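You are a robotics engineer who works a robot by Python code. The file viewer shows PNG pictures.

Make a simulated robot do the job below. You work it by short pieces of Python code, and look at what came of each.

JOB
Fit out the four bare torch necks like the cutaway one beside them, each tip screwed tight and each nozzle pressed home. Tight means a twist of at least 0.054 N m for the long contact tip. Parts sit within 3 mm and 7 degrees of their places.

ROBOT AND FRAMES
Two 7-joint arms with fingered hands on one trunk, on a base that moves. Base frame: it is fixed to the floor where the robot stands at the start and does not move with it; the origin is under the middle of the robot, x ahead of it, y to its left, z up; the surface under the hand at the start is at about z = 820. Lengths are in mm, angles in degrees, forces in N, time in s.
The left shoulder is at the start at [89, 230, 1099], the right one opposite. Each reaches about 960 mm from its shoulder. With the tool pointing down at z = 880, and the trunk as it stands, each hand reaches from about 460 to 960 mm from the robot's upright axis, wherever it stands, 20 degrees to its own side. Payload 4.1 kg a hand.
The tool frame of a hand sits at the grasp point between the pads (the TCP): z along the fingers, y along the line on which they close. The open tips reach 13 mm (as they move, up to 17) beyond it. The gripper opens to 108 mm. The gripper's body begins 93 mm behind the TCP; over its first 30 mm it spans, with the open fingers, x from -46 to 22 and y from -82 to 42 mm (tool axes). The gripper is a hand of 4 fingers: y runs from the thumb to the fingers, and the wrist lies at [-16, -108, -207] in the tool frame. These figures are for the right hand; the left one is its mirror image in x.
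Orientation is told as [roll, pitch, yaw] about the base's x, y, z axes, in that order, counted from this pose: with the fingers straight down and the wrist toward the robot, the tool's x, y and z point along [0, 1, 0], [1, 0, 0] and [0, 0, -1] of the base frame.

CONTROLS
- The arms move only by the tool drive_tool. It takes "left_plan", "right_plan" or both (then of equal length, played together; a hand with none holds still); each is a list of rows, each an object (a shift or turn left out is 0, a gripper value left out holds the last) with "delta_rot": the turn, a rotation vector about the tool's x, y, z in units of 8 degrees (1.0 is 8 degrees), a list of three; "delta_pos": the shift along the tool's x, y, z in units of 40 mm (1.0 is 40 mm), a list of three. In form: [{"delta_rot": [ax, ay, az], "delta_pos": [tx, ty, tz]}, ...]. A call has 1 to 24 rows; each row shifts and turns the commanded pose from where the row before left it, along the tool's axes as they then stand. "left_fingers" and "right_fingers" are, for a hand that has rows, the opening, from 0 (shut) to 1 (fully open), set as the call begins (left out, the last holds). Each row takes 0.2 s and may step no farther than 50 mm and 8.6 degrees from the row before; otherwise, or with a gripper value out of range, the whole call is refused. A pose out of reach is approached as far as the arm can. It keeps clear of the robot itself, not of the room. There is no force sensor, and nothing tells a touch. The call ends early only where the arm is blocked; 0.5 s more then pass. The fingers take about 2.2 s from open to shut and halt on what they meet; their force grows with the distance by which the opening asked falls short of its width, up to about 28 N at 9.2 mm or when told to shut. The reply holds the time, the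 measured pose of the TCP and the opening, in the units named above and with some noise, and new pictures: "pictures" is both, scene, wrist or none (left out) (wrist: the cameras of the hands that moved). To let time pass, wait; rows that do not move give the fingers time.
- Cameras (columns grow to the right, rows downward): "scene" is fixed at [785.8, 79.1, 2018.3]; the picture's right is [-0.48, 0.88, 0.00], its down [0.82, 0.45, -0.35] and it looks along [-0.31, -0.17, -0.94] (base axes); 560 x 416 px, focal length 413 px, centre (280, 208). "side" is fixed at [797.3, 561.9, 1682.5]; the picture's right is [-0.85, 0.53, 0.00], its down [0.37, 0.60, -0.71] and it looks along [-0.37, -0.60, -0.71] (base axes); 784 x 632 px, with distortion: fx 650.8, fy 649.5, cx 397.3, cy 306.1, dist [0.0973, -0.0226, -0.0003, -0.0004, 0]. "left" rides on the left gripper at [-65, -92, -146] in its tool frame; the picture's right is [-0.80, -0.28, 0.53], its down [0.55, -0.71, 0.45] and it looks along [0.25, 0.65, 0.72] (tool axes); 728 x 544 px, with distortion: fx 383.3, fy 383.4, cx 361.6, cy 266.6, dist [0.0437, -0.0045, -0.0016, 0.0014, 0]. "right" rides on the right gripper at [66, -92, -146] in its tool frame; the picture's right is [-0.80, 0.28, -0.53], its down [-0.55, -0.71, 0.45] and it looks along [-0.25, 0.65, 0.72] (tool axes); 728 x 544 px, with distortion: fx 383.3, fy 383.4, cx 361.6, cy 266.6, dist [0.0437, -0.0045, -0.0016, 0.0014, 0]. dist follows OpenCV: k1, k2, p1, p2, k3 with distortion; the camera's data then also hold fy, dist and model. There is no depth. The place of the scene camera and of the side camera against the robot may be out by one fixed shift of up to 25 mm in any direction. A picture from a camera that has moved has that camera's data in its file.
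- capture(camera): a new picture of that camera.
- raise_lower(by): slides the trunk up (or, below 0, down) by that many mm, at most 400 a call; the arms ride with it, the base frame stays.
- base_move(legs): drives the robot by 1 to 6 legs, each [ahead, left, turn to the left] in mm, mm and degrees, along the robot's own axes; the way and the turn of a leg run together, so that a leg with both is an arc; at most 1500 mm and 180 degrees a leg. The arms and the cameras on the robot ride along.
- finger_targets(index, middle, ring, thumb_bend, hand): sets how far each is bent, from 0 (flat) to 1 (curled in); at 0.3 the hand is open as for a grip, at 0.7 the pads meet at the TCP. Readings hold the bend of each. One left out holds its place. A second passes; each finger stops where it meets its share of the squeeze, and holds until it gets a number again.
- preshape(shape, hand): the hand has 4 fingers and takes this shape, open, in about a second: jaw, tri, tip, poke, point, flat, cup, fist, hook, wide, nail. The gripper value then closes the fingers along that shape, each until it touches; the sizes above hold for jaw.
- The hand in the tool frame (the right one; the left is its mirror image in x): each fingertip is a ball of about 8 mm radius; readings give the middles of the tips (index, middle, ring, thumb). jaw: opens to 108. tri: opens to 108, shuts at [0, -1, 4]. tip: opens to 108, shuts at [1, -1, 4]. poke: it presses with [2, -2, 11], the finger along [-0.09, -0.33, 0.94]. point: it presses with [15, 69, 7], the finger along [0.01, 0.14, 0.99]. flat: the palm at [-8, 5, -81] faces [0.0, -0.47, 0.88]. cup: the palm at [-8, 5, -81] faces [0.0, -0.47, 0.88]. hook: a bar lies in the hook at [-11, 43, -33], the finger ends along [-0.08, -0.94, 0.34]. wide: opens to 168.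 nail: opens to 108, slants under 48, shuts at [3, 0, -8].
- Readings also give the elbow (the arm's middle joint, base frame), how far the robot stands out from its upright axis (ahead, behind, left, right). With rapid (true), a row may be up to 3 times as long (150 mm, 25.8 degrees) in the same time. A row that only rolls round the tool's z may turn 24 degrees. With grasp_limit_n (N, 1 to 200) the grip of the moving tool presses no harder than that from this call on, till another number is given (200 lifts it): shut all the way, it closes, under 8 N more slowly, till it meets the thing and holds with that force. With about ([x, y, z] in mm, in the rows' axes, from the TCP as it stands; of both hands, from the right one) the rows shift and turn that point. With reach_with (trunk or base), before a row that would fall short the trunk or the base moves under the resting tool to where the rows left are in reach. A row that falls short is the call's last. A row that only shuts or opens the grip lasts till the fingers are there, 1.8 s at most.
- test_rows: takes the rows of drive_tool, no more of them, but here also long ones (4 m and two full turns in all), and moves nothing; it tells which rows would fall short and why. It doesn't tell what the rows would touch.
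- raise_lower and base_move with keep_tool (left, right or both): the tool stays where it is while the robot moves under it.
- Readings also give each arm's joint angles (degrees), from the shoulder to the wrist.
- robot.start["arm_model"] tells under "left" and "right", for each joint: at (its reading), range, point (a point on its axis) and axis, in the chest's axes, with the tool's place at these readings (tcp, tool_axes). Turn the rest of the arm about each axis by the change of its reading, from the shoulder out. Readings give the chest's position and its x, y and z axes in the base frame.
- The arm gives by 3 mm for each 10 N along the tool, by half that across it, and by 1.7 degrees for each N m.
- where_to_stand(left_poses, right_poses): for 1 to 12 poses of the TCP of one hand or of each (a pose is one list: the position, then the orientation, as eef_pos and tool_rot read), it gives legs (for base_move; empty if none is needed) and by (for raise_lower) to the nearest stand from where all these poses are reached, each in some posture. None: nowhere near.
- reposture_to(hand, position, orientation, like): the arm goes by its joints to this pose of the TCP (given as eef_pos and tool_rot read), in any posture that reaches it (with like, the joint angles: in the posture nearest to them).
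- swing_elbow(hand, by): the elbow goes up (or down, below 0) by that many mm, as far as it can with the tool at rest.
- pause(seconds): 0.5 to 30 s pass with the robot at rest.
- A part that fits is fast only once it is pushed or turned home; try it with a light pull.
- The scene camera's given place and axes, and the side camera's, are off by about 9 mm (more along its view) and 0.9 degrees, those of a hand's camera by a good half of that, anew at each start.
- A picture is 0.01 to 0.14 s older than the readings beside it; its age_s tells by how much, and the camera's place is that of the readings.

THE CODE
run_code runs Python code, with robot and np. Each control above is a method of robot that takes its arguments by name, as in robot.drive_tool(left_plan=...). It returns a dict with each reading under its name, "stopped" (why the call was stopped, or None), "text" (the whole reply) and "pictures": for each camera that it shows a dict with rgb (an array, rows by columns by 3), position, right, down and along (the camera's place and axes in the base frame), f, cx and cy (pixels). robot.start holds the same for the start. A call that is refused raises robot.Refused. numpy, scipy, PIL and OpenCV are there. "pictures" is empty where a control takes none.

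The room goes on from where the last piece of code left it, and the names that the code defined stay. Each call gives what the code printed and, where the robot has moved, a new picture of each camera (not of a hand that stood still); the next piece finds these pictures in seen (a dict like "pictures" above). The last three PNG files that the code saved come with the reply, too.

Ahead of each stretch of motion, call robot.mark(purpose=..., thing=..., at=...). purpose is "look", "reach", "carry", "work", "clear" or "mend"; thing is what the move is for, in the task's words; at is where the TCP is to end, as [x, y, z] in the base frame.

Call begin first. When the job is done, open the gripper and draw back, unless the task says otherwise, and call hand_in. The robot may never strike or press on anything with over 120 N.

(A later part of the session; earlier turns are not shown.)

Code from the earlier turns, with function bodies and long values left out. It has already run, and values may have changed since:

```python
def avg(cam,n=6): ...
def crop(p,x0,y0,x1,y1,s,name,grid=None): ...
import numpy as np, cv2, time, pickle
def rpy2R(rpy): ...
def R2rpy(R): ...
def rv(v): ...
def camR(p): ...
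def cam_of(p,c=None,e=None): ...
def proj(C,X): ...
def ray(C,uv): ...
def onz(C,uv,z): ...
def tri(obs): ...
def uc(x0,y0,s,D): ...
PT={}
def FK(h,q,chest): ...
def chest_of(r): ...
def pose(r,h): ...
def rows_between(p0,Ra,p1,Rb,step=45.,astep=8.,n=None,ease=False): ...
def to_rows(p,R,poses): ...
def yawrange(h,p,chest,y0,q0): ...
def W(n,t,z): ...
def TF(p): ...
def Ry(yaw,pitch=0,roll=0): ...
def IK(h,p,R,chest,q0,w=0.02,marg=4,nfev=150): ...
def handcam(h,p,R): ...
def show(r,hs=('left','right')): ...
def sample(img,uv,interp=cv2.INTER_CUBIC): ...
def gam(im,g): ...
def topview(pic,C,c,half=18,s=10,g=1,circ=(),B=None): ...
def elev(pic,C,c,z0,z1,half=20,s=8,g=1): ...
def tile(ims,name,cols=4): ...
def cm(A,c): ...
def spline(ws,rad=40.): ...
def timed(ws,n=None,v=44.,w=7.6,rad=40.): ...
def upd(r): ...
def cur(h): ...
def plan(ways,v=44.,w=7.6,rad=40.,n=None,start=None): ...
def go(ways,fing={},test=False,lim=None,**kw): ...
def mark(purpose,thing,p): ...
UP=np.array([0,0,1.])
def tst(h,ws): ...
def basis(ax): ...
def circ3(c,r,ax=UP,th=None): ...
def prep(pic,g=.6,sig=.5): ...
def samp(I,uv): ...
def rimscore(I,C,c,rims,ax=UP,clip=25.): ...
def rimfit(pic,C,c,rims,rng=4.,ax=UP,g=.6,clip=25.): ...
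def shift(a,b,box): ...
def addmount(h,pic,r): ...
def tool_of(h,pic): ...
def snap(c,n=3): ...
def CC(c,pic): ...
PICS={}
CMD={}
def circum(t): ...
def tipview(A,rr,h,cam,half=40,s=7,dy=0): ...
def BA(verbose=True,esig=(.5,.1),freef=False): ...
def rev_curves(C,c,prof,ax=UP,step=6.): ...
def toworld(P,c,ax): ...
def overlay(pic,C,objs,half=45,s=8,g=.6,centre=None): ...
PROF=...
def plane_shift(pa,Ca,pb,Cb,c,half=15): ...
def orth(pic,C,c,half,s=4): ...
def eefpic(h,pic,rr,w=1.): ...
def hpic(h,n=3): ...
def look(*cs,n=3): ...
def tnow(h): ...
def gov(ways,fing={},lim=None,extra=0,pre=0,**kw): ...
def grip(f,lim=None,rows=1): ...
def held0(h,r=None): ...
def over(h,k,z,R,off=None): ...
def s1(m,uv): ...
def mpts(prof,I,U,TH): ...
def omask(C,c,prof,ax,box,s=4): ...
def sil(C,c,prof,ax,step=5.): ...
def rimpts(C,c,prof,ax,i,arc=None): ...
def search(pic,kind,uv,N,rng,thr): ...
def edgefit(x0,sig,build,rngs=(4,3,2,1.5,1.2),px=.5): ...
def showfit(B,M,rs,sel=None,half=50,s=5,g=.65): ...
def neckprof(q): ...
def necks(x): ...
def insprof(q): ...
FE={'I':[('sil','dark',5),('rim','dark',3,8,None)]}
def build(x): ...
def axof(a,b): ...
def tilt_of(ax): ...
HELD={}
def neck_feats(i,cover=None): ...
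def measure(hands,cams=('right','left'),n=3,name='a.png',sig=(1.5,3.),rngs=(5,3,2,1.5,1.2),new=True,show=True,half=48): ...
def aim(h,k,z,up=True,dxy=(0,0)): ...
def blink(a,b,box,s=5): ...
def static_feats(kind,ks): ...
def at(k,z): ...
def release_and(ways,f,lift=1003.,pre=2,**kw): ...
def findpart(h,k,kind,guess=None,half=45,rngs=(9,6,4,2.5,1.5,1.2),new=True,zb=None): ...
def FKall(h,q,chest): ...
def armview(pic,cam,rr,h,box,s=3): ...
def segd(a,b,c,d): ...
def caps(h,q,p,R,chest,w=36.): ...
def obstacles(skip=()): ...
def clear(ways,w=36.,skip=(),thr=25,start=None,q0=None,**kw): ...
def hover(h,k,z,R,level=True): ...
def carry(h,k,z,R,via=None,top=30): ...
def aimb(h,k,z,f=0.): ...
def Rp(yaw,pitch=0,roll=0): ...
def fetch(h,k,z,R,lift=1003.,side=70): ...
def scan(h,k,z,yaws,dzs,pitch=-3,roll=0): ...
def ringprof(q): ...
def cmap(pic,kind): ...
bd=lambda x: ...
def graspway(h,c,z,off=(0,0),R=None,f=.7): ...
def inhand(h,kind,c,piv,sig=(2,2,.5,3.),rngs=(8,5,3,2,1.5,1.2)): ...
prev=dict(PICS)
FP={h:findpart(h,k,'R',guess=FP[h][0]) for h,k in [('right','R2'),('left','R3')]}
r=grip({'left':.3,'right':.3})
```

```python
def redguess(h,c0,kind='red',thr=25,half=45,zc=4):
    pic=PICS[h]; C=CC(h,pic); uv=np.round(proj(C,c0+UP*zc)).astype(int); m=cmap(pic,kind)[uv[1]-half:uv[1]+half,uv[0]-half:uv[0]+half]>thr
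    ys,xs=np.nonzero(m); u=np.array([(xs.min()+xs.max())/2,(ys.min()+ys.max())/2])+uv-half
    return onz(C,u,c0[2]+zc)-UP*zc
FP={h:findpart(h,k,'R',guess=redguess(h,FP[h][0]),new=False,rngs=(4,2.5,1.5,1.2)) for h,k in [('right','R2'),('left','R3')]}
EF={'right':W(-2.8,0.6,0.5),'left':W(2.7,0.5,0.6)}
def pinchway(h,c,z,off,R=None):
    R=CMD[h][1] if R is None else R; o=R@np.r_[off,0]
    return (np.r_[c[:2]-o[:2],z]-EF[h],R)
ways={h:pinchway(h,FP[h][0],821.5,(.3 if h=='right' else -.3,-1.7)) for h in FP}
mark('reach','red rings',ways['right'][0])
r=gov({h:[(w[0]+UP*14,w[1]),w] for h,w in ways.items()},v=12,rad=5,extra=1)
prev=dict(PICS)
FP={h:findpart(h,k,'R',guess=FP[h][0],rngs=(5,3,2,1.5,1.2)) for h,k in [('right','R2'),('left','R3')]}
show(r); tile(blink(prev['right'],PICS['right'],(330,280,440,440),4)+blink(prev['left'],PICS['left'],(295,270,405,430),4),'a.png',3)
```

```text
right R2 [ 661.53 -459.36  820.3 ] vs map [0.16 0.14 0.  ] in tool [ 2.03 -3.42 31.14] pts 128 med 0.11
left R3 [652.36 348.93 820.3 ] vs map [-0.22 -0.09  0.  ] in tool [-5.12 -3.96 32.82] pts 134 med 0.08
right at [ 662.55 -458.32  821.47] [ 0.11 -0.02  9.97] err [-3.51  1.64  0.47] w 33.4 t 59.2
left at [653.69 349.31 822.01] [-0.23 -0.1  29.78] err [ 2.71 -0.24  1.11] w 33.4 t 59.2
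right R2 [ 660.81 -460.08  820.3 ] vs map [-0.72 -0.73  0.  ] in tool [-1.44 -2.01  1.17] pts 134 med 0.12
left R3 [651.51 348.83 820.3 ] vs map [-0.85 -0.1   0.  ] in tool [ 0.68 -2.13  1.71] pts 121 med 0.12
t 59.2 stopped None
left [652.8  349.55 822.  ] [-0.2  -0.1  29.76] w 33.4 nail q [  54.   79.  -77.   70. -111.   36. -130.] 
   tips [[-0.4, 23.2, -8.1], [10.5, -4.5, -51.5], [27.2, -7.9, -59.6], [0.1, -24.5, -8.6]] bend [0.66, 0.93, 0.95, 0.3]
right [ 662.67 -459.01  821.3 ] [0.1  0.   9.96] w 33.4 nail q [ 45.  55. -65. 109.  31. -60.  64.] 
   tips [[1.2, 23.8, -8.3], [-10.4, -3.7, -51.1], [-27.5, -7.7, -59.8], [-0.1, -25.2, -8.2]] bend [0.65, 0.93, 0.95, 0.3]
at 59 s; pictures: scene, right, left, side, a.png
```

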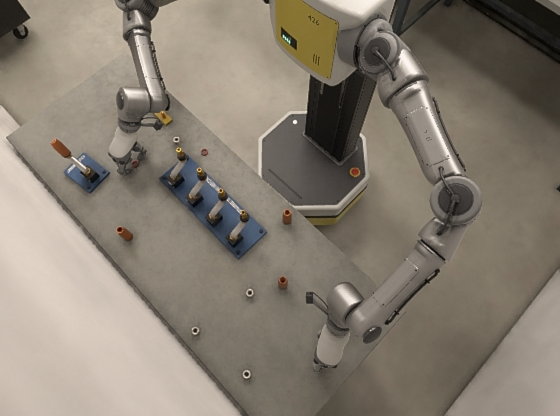

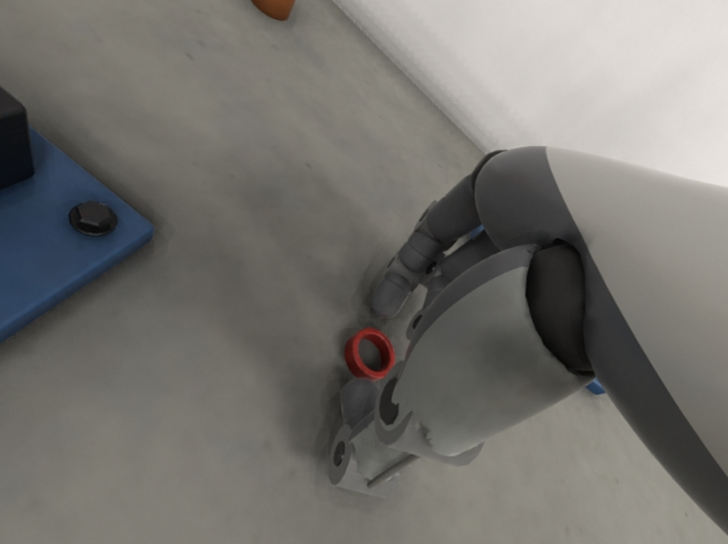

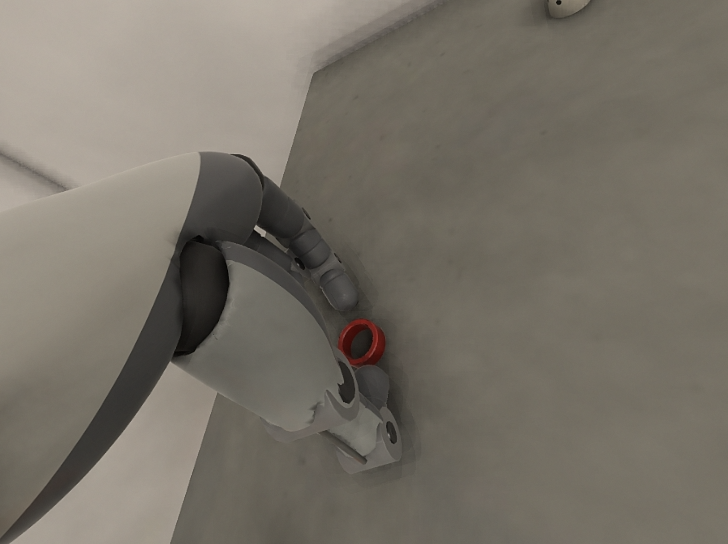

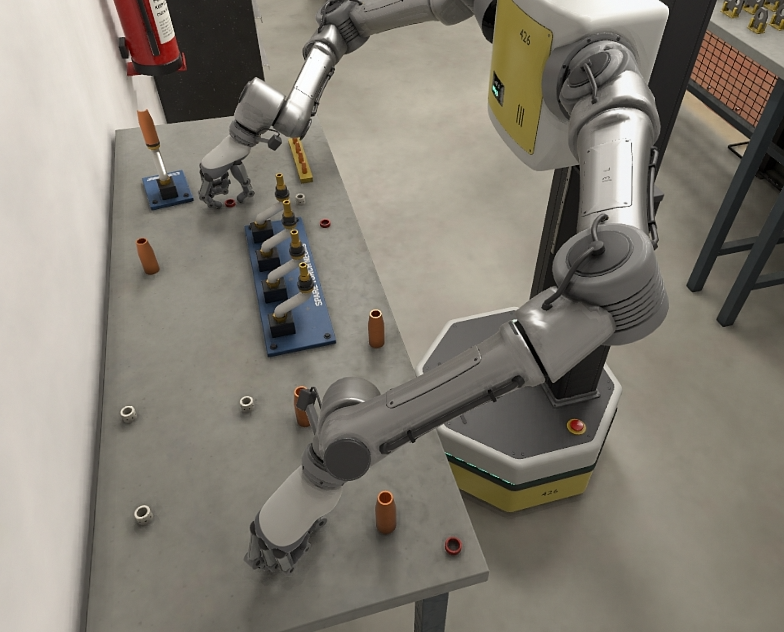

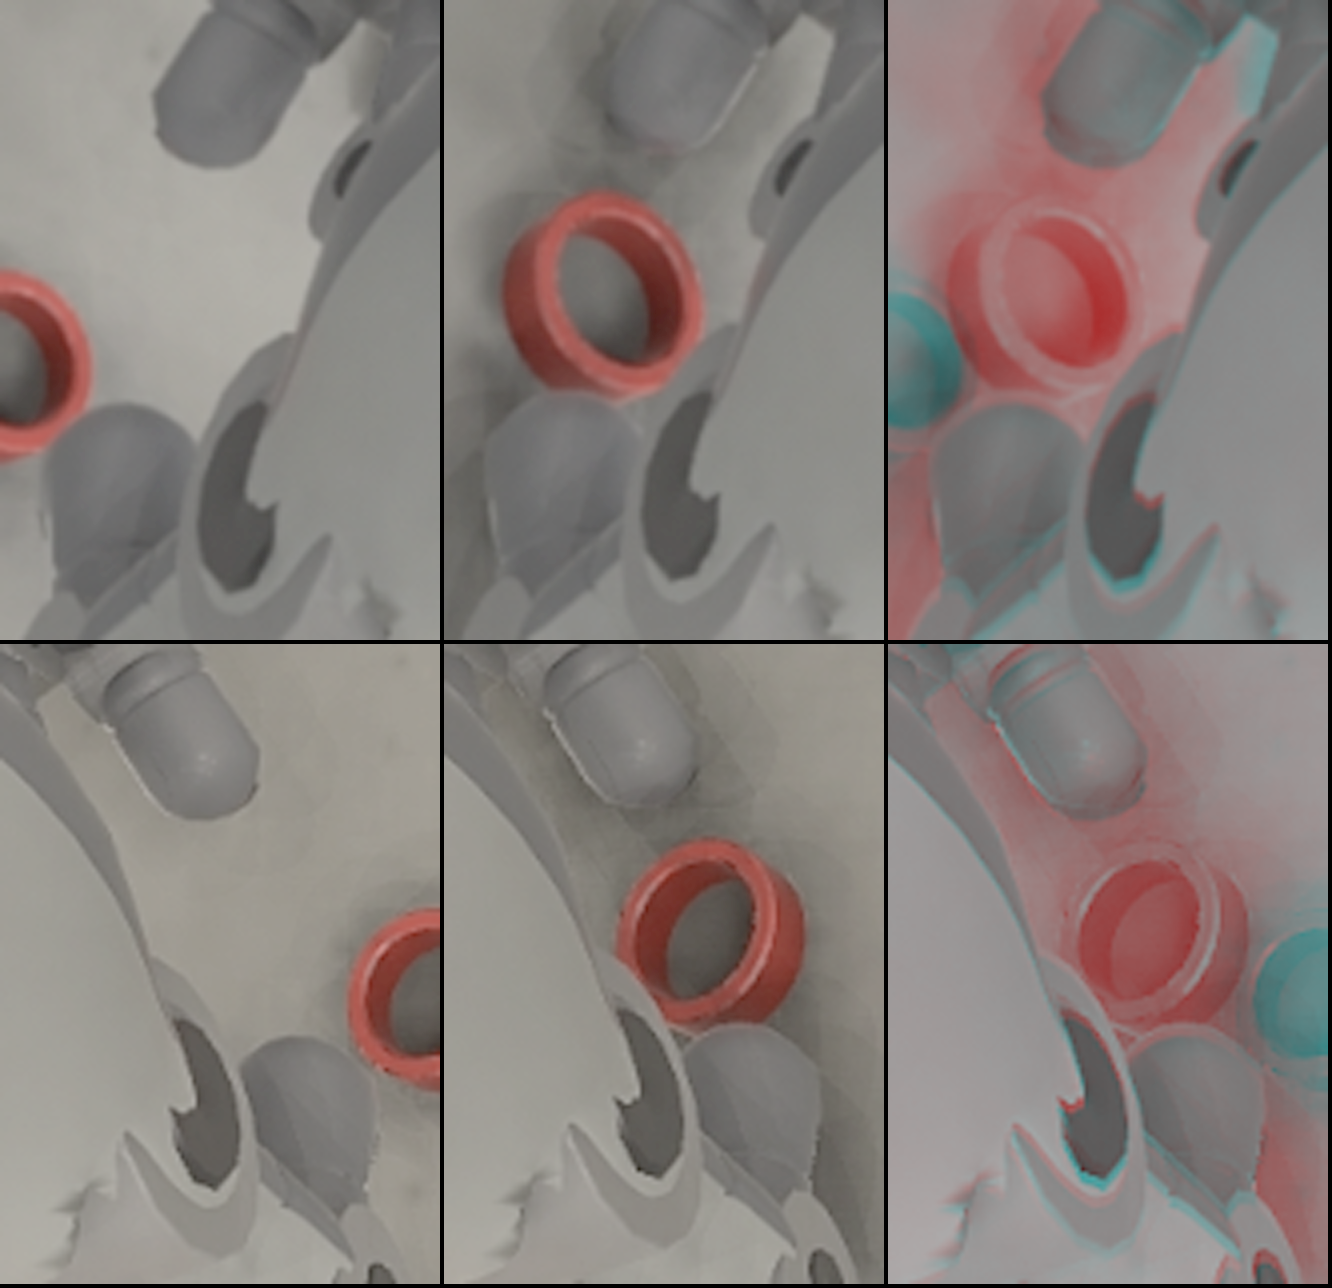

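```python
r=gov({h:[(CMD[h][0]+CMD[h][1]@np.array([d,0,0]),CMD[h][1])] for h,d in [('right',-1.5),('left',.8)]},fing={'left':0,'right':0},lim=5,extra=6); show(r)
tile([inhand(h,'R',FP[h][0],6.) for h in FP],'a.png')
prev=dict(PICS); tile([gam(crop(PICS[h],300,280,430,420,5,None),.65) for h in FP],'b.png')
```

```text
right at [ 664.07 -461.23  821.63] [ 0.13 -0.03  9.95] err [-2.25  0.2   0.63] w 17.8 t 61.1
left at [653.85 351.28 823.03] [-0.23 -0.12 29.81] err [3.27 1.05 2.13] w 18.0 t 61.1
t 61.1 stopped None
left [652.73 351.2  823.1 ] [-0.2  -0.1  29.76] w 18.0 nail q [  54.   79.  -77.   69. -111.   36. -130.] 
   tips [[-2.5, 15.7, -7.6], [8.3, -3.8, -58.7], [26.8, -7.4, -68.1], [-1.4, -15.8, -8.6]] bend [0.71, 0.98, 1.0, 0.3]
right [ 663.97 -462.37  821.7 ] [0.1  0.   9.96] w 17.8 nail q [ 45.  55. -65. 109.  31. -60.  64.] 
   tips [[3.3, 16.4, -8.1], [-8.8, -3.5, -60.0], [-27.1, -6.8, -68.2], [1.4, -15.9, -9.7]] bend [0.71, 0.99, 1.0, 0.3]
right in hand [ 0.32 -0.81  1.68] tilt [ 0.15 -0.55] inliers 82
left in hand [-0.8  -0.37  2.58] tilt [0.95 0.12] inliers 74
at 61 s; pictures: scene, right, left, side, a.png, b.png
```

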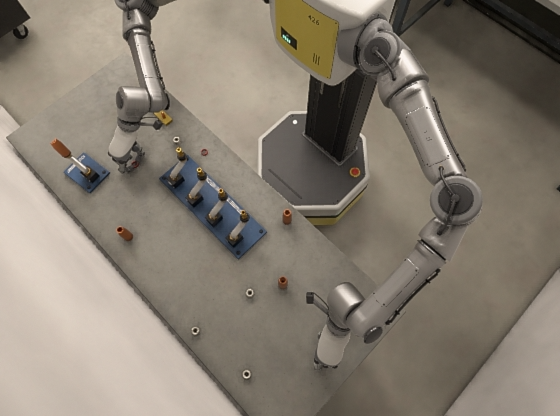

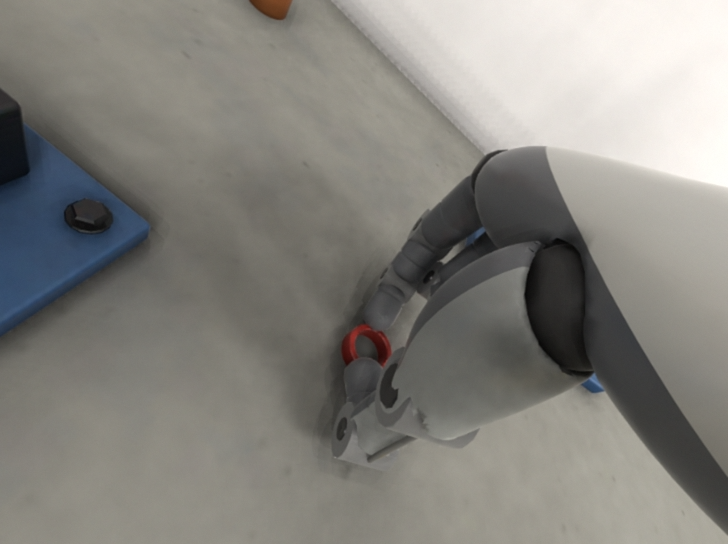

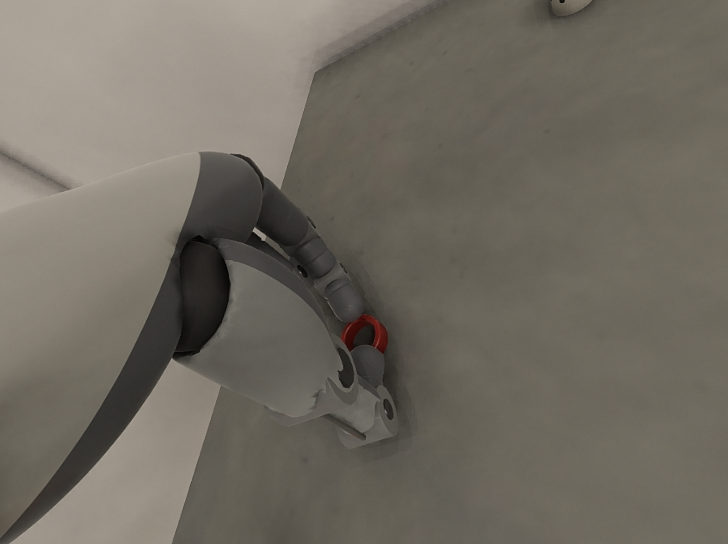

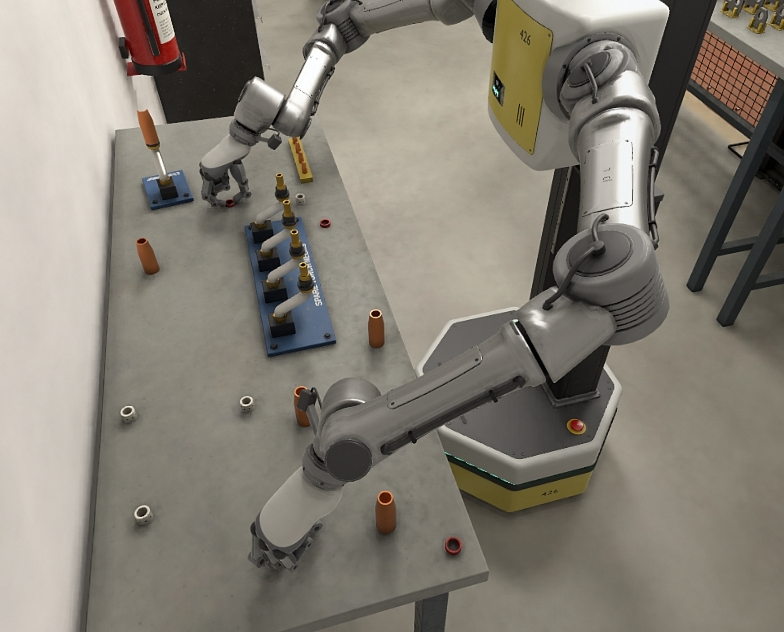

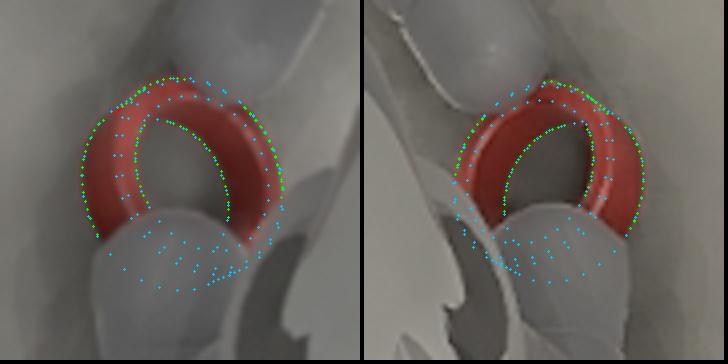

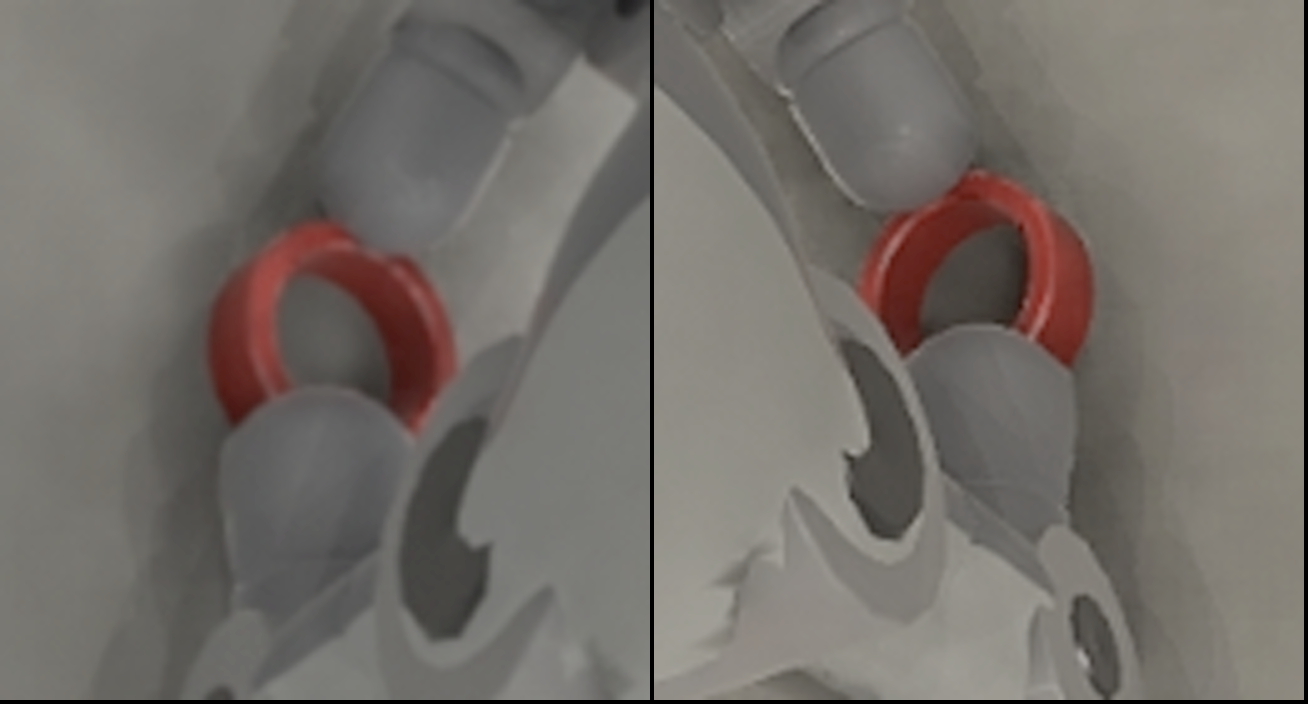

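```python
mark('carry','red rings',PT['N1']-UP*26)
r=gov({h:[(CMD[h][0]+UP*10,CMD[h][1])] for h in FP},v=7,extra=2); show(r)
look('left','right'); tile(blink(prev['right'],PICS['right'],(320,290,420,420),4)+blink(prev['left'],PICS['left'],(315,280,415,410),4),'a.png',3); prev=dict(PICS)
```

```text
right at [ 662.8  -461.03  831.13] [ 0.1  -0.03  9.95] err [-3.52  0.4   0.13] w 17.1 t 62.2
left at [653.97 351.47 830.76] [-0.22 -0.08 29.83] err [ 3.38  1.24 -0.14] w 17.5 t 62.2
t 62.2 stopped None
left [654.09 351.18 831.4 ] [-0.2  -0.1  29.76] w 17.5 nail q [  55.   80.  -77.   70. -111.   36. -130.] 
   tips [[-3.1, 15.0, -7.4], [9.1, -2.8, -61.5], [27.0, -5.9, -69.5], [-1.3, -14.9, -9.1]] bend [0.72, 1.0, 1.0, 0.31]
right [ 662.7 -461.6  831.1] [0.1  0.   9.96] w 17.1 nail q [ 45.  55. -64. 110.  32. -61.  63.] 
   tips [[3.9, 15.1, -8.4], [-9.0, -2.4, -61.1], [-27.7, -5.3, -68.5], [1.4, -15.9, -9.7]] bend [0.72, 1.0, 1.0, 0.3]
at 62 s; pictures: scene, right, left, side, a.png
```

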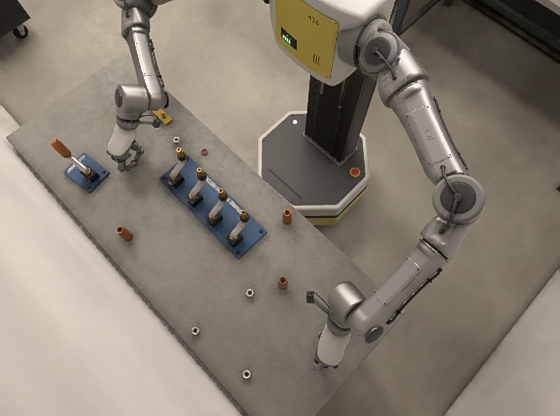

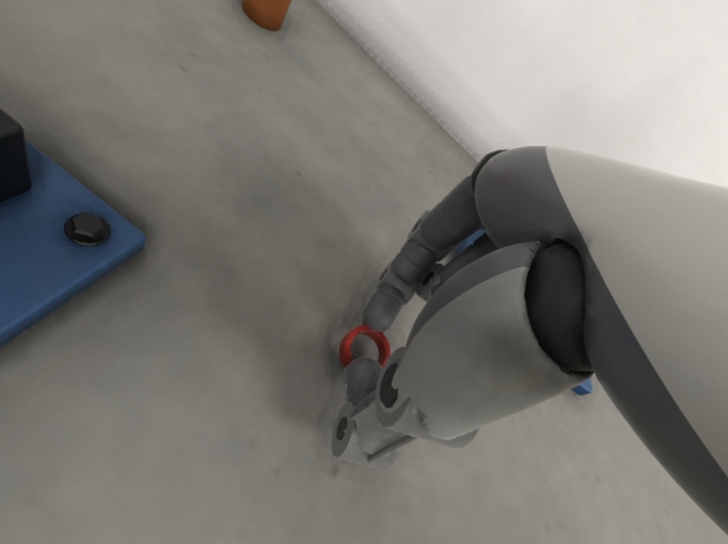

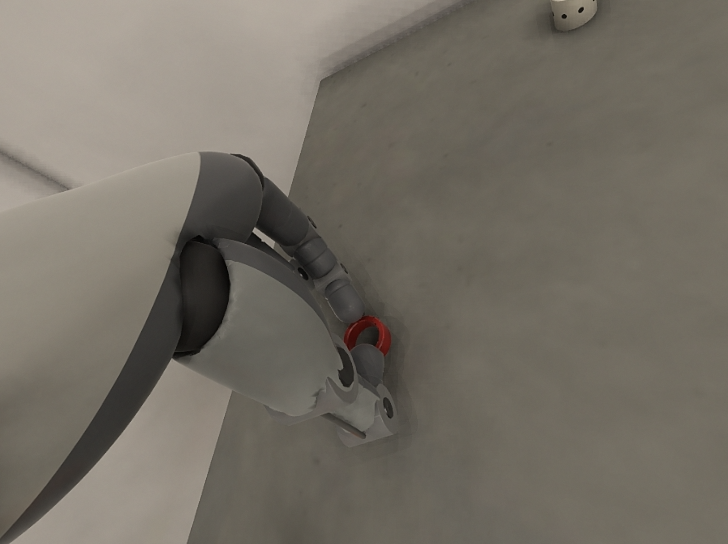

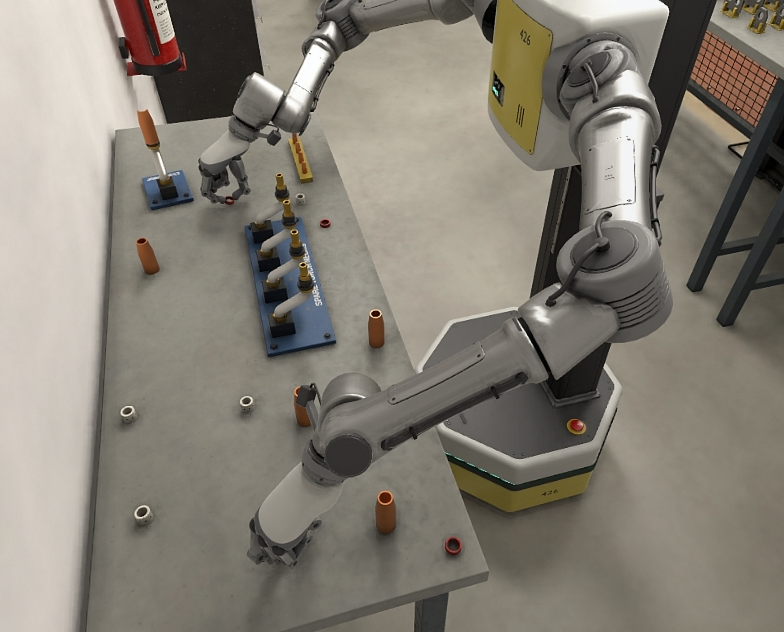

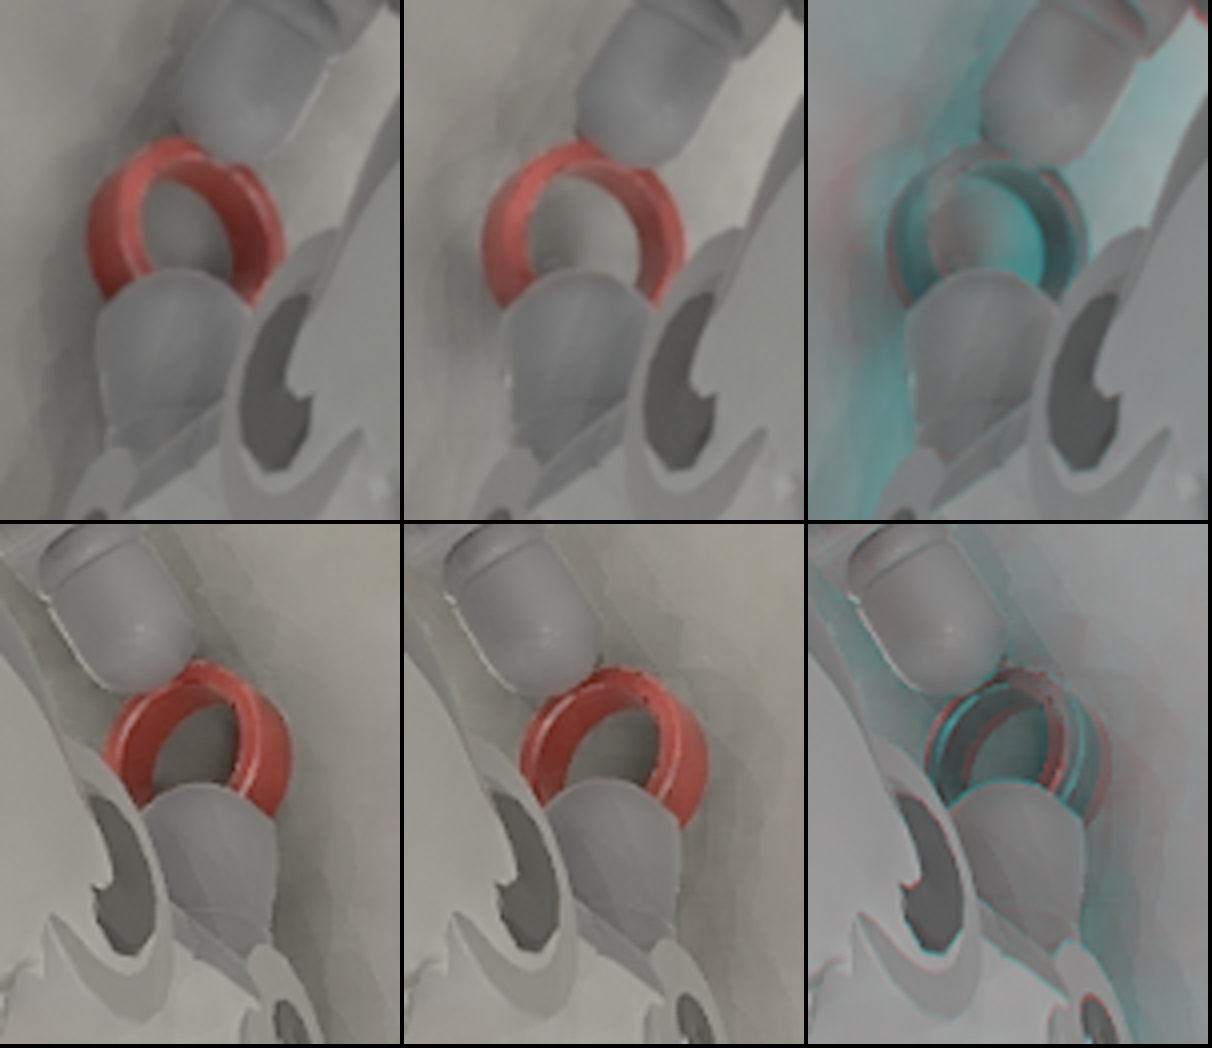

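```python
def inhand2(h,sig=(1.5,8.),rngs=(5,3,2,1.5,1.2),new=True):
    if new: look(h)
    pic=PICS[h]; C=CC(h,pic); p,R=tool_of(h,pic); H=HELD[h]; c0=p+R@H['c']; a0=tilt_of(R@H['ax']); piv=H['piv']
    def bd(y):
        ax=axof(*(a0+y[3:])); return [(pic,C,c0+R@y[:3]+piv*(axof(*a0)-ax),PROF[H['kind']],ax,FE[H['kind']])]
    y,sd,M,rs=edgefit(np.zeros(5),[sig[0],sig[0]*.5,sig[0],sig[1],sig[1]],bd,rngs=rngs); B=bd(y)
    H['c']=R.T@(B[0][2]-p); H['ax']=R.T@B[0][4]; print(h,'in hand',H['c'],'axis in tool (deg)',np.degrees(H['ax'][:2]),'inl',sum((np.abs(r)<.5).sum() for r in rs))
    return showfit(B,M,rs,half=40,s=5)[0]
ims=[inhand2(h,new=False) for h in FP]
r=upd(robot.pause(seconds=1.0)); print(r['left_fingertips'],r['right_fingertips'])
ims+=[inhand2(h) for h in FP]; tile(ims,'b.png')
tile(blink(prev['right'],PICS['right'],(320,290,420,420),4)+blink(prev['left'],PICS['left'],(315,280,415,410),4),'a.png',3); prev=dict(PICS)
```

```text
right in hand [ 0.06 -0.19  2.69] axis in tool (deg) [  5.76 -10.58] inl 67
left in hand [-1.19 -0.63  4.23] axis in tool (deg) [-4.18  0.33] inl 83
[[-3.1, 15.0, -7.4], [9.1, -2.8, -61.5], [27.0, -5.9, -69.5], [-1.3, -14.9, -9.1]] [[3.9, 15.1, -8.4], [-9.0, -2.4, -61.1], [-27.7, -5.3, -68.5], [1.4, -15.9, -9.7]]
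right in hand [-0.01 -0.04  2.89] axis in tool (deg) [  5.71 -10.91] inl 69
left in hand [-1.12 -0.51  4.4 ] axis in tool (deg) [-4.27  0.36] inl 81
at 63 s; pictures: scene, side, b.png, a.png
```

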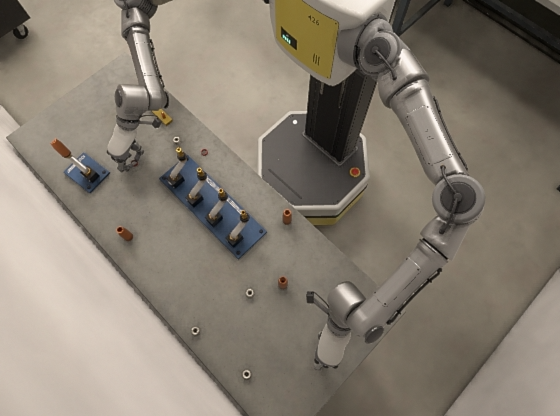

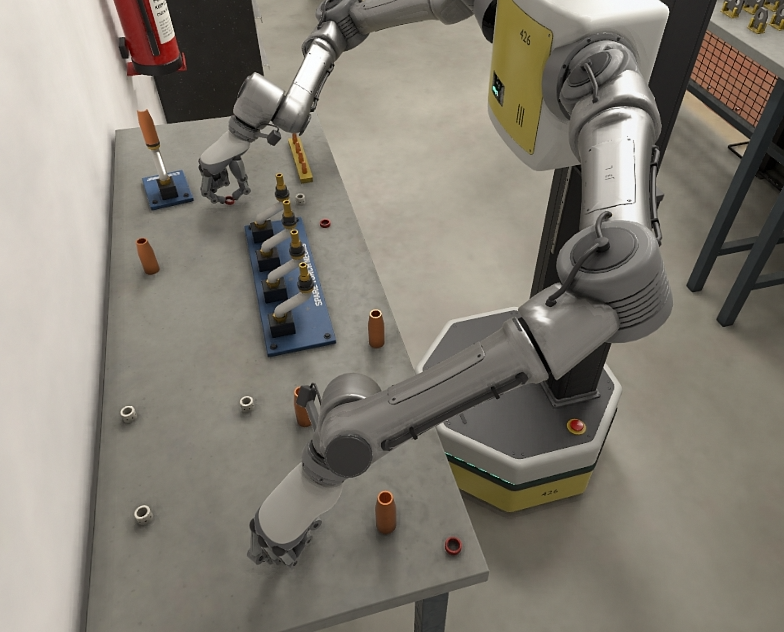

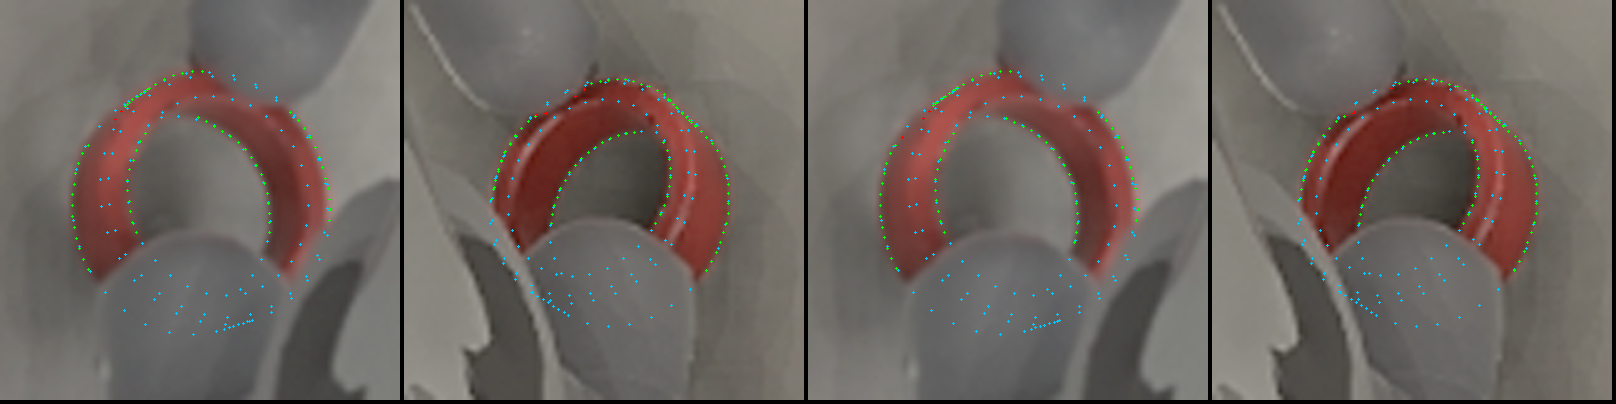

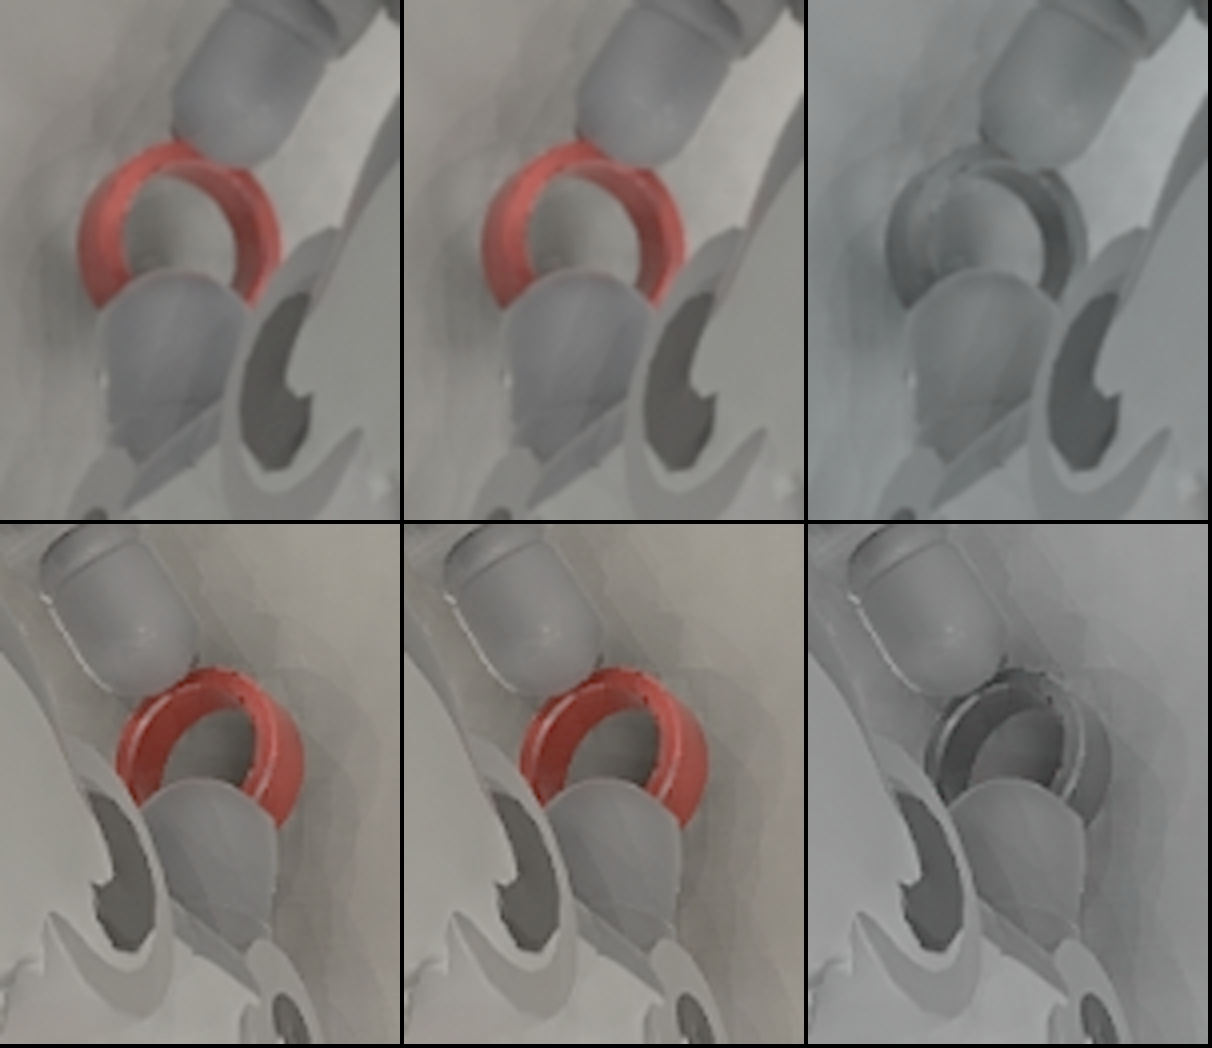

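```python
ways={'right':carry('right',1,12,Ry(20)),'left':carry('left',3,12,Ry(-20),via=[(W(640,150,990),Ry(5))])}
qe=clear(ways,w=16,v=36,rad=40,thr=18)
t=robot.test_rows(**plan(ways,start=CMD,v=36))['text'].split('\n')[0]; print(t)
if t.startswith('every'):
    r=gov(ways,v=36,rad=40,extra=2)
    o=measure(['right','left'],sig=(1.,4),half=40)
```

```text
18 rows; end q {'right': [65.0, 51.0, -61.0, 128.0, 60.0, -82.0, 71.0], 'left': [77.0, 63.0, -70.0, 117.0, -116.0, 62.0, -121.0]} near: {('left', 'thumb2', 'N3'): (11, 17), ('left', 'idx2', 'N3'): (12, 17), ('left', 'mid2', 'N3'): (12, 17), ('right', 'thumb2', 'N1'): (12, 17), ('right', 'idx2', 'N1'): (8, 17), ('right', 'mid2', 'N1'): (7, 17)}
every row is in reach
right at [ 555.85 -314.22  987.8 ] [ 5.86 11.14 20.18] err [-1.92  1.28  2.13] w 16.0 t 68.4
left at [ 558.95 -131.29  987.29] [ -4.    -0.55 -20.25] err [ 0.08  2.29 -0.87] w 14.3 t 68.4
right cam fix [-0.25 -1.22 -0.88] [ 0.06 -0.16  0.14] sd [0.27 0.18 0.21] true-cmd [-1.66  0.43  1.42]
left cam fix [ 0.38 -0.92 -0.67] [-0.15 -0.12 -0.04] sd [0.21 0.15 0.13] true-cmd [ 0.77  0.9  -1.37]
static pts 653 med 0.18
right R vs N1 [-0.72  0.16 12.13] tilt [-2.31  5.27] moved in hand [-0.24  0.04  1.29] [-2.36  5.27] sd [0.05 0.05 0.07 0.38 0.37] pts [(0, 48), (0, 9), (0, 17), (1, 89), (1, 15), (1, 8)]
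left R vs N3 [ 2.84  1.24 10.23] tilt [ 3.03 -1.53] moved in hand [0.1  0.47 1.4 ] [ 3.01 -1.14] sd [0.06 0.05 0.07 0.3  0.34] pts [(0, 95), (0, 20), (0, 19), (1, 61), (1, 8), (1, 15)]
at 68 s; pictures: scene, right, left, side, a.png
```

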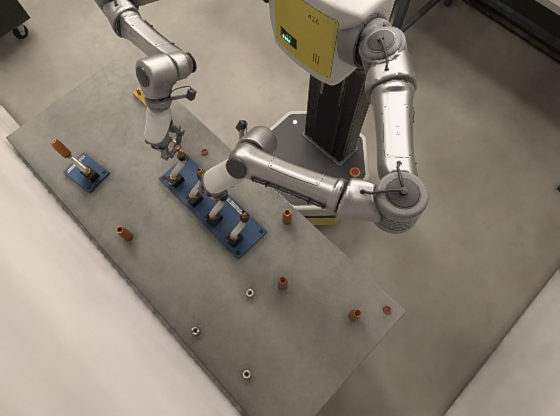

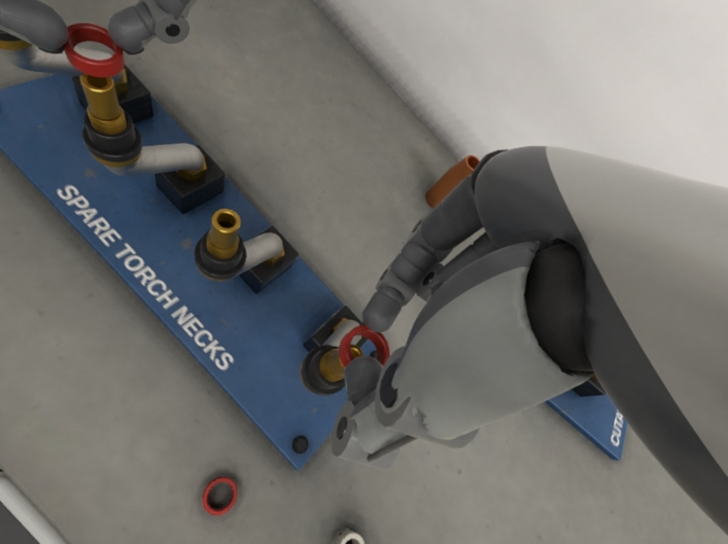

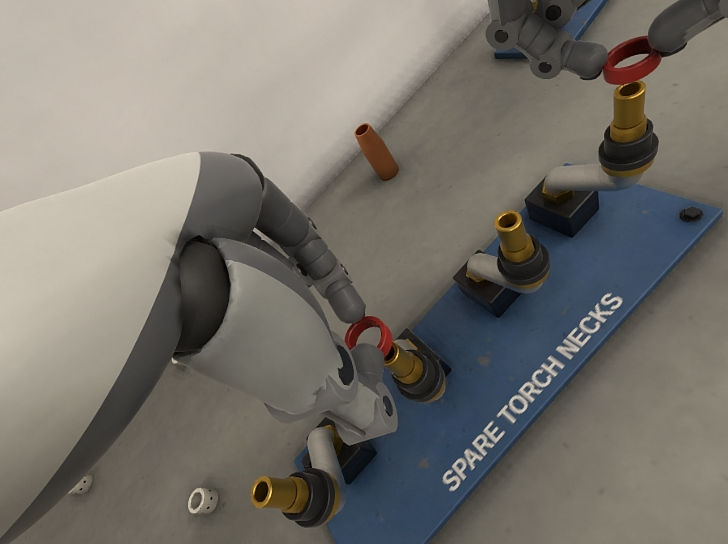

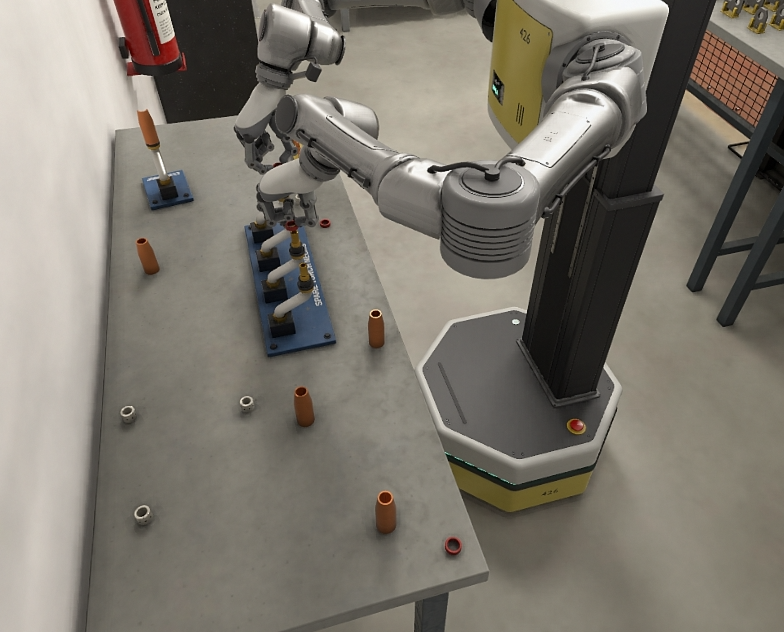

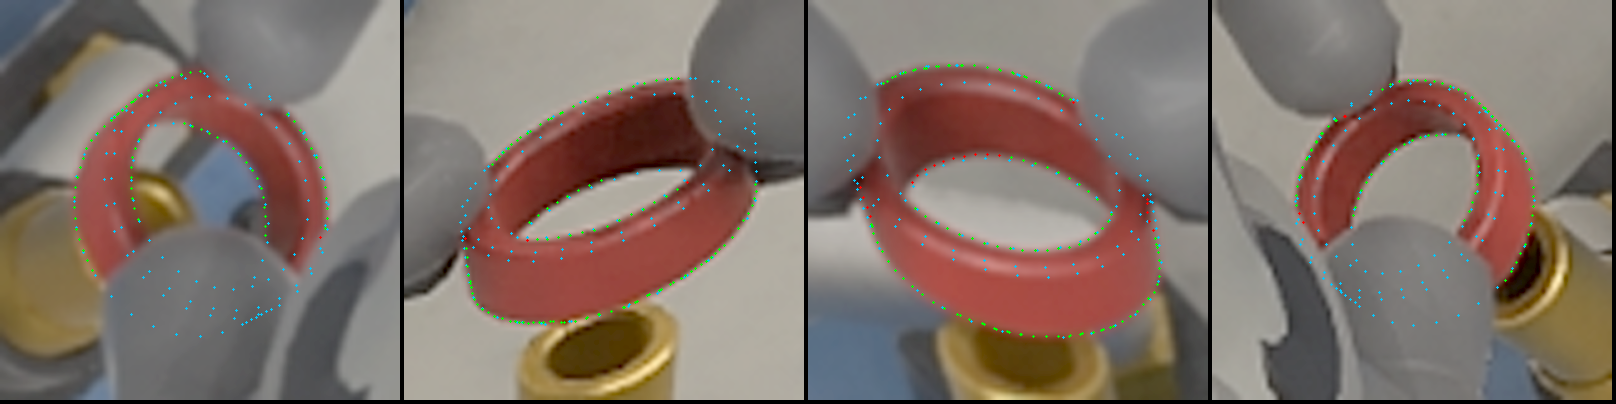

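```python
BIAS={'right':W(-1.5,0.2,1),'left':W(0.3,-0.2,-1.)}
JOB=[('right',1),('left',3)]
r=gov({h:[aimb(h,k,5,.7),aimb(h,k,-5,.7)] for h,k in JOB},v=5,w=4,rad=3,extra=1)
o=measure(['right','left'],sig=(.6,2),rngs=(3,2,1.5,1.2),half=40)
```

```text
right at [ 555.76 -313.67  968.47] [ 6.32  5.34 20.36] err [-2.37  1.95 -0.27] w 15.2 t 70.1
left at [ 556.01 -133.59  972.11] [ -7.63  -0.13 -20.26] err [-0.54  0.09 -0.8 ] w 14.3 t 70.1
right cam fix [ 0.12 -1.22 -0.44] [-0.05 -0.08  0.02] sd [0.25 0.19 0.19] true-cmd [-2.02  0.62 -0.57]
left cam fix [-0.19 -0.75 -1.21] [-0.04 -0.05 -0.04] sd [0.19 0.14 0.12] true-cmd [-0.59 -0.83 -1.92]
static pts 611 med 0.15
right R vs N1 [-0.51  0.52 -6.86] tilt [ 1.48 -2.81] moved in hand [ 0.16 -0.11  0.05] [ 1.47 -2.89] sd [0.05 0.05 0.06 0.33 0.47] pts [(0, 48), (0, 10), (1, 96), (1, 21)]
left R vs N3 [-1.08 -0.95 -5.46] tilt [-0.34  0.82] moved in hand [-0.07 -0.04 -0.01] [-0.24  0.63] sd [0.05 0.04 0.06 0.29 0.38] pts [(0, 99), (0, 21), (1, 61), (1, 8)]
at 70 s; pictures: scene, right, left, side, a.png
```

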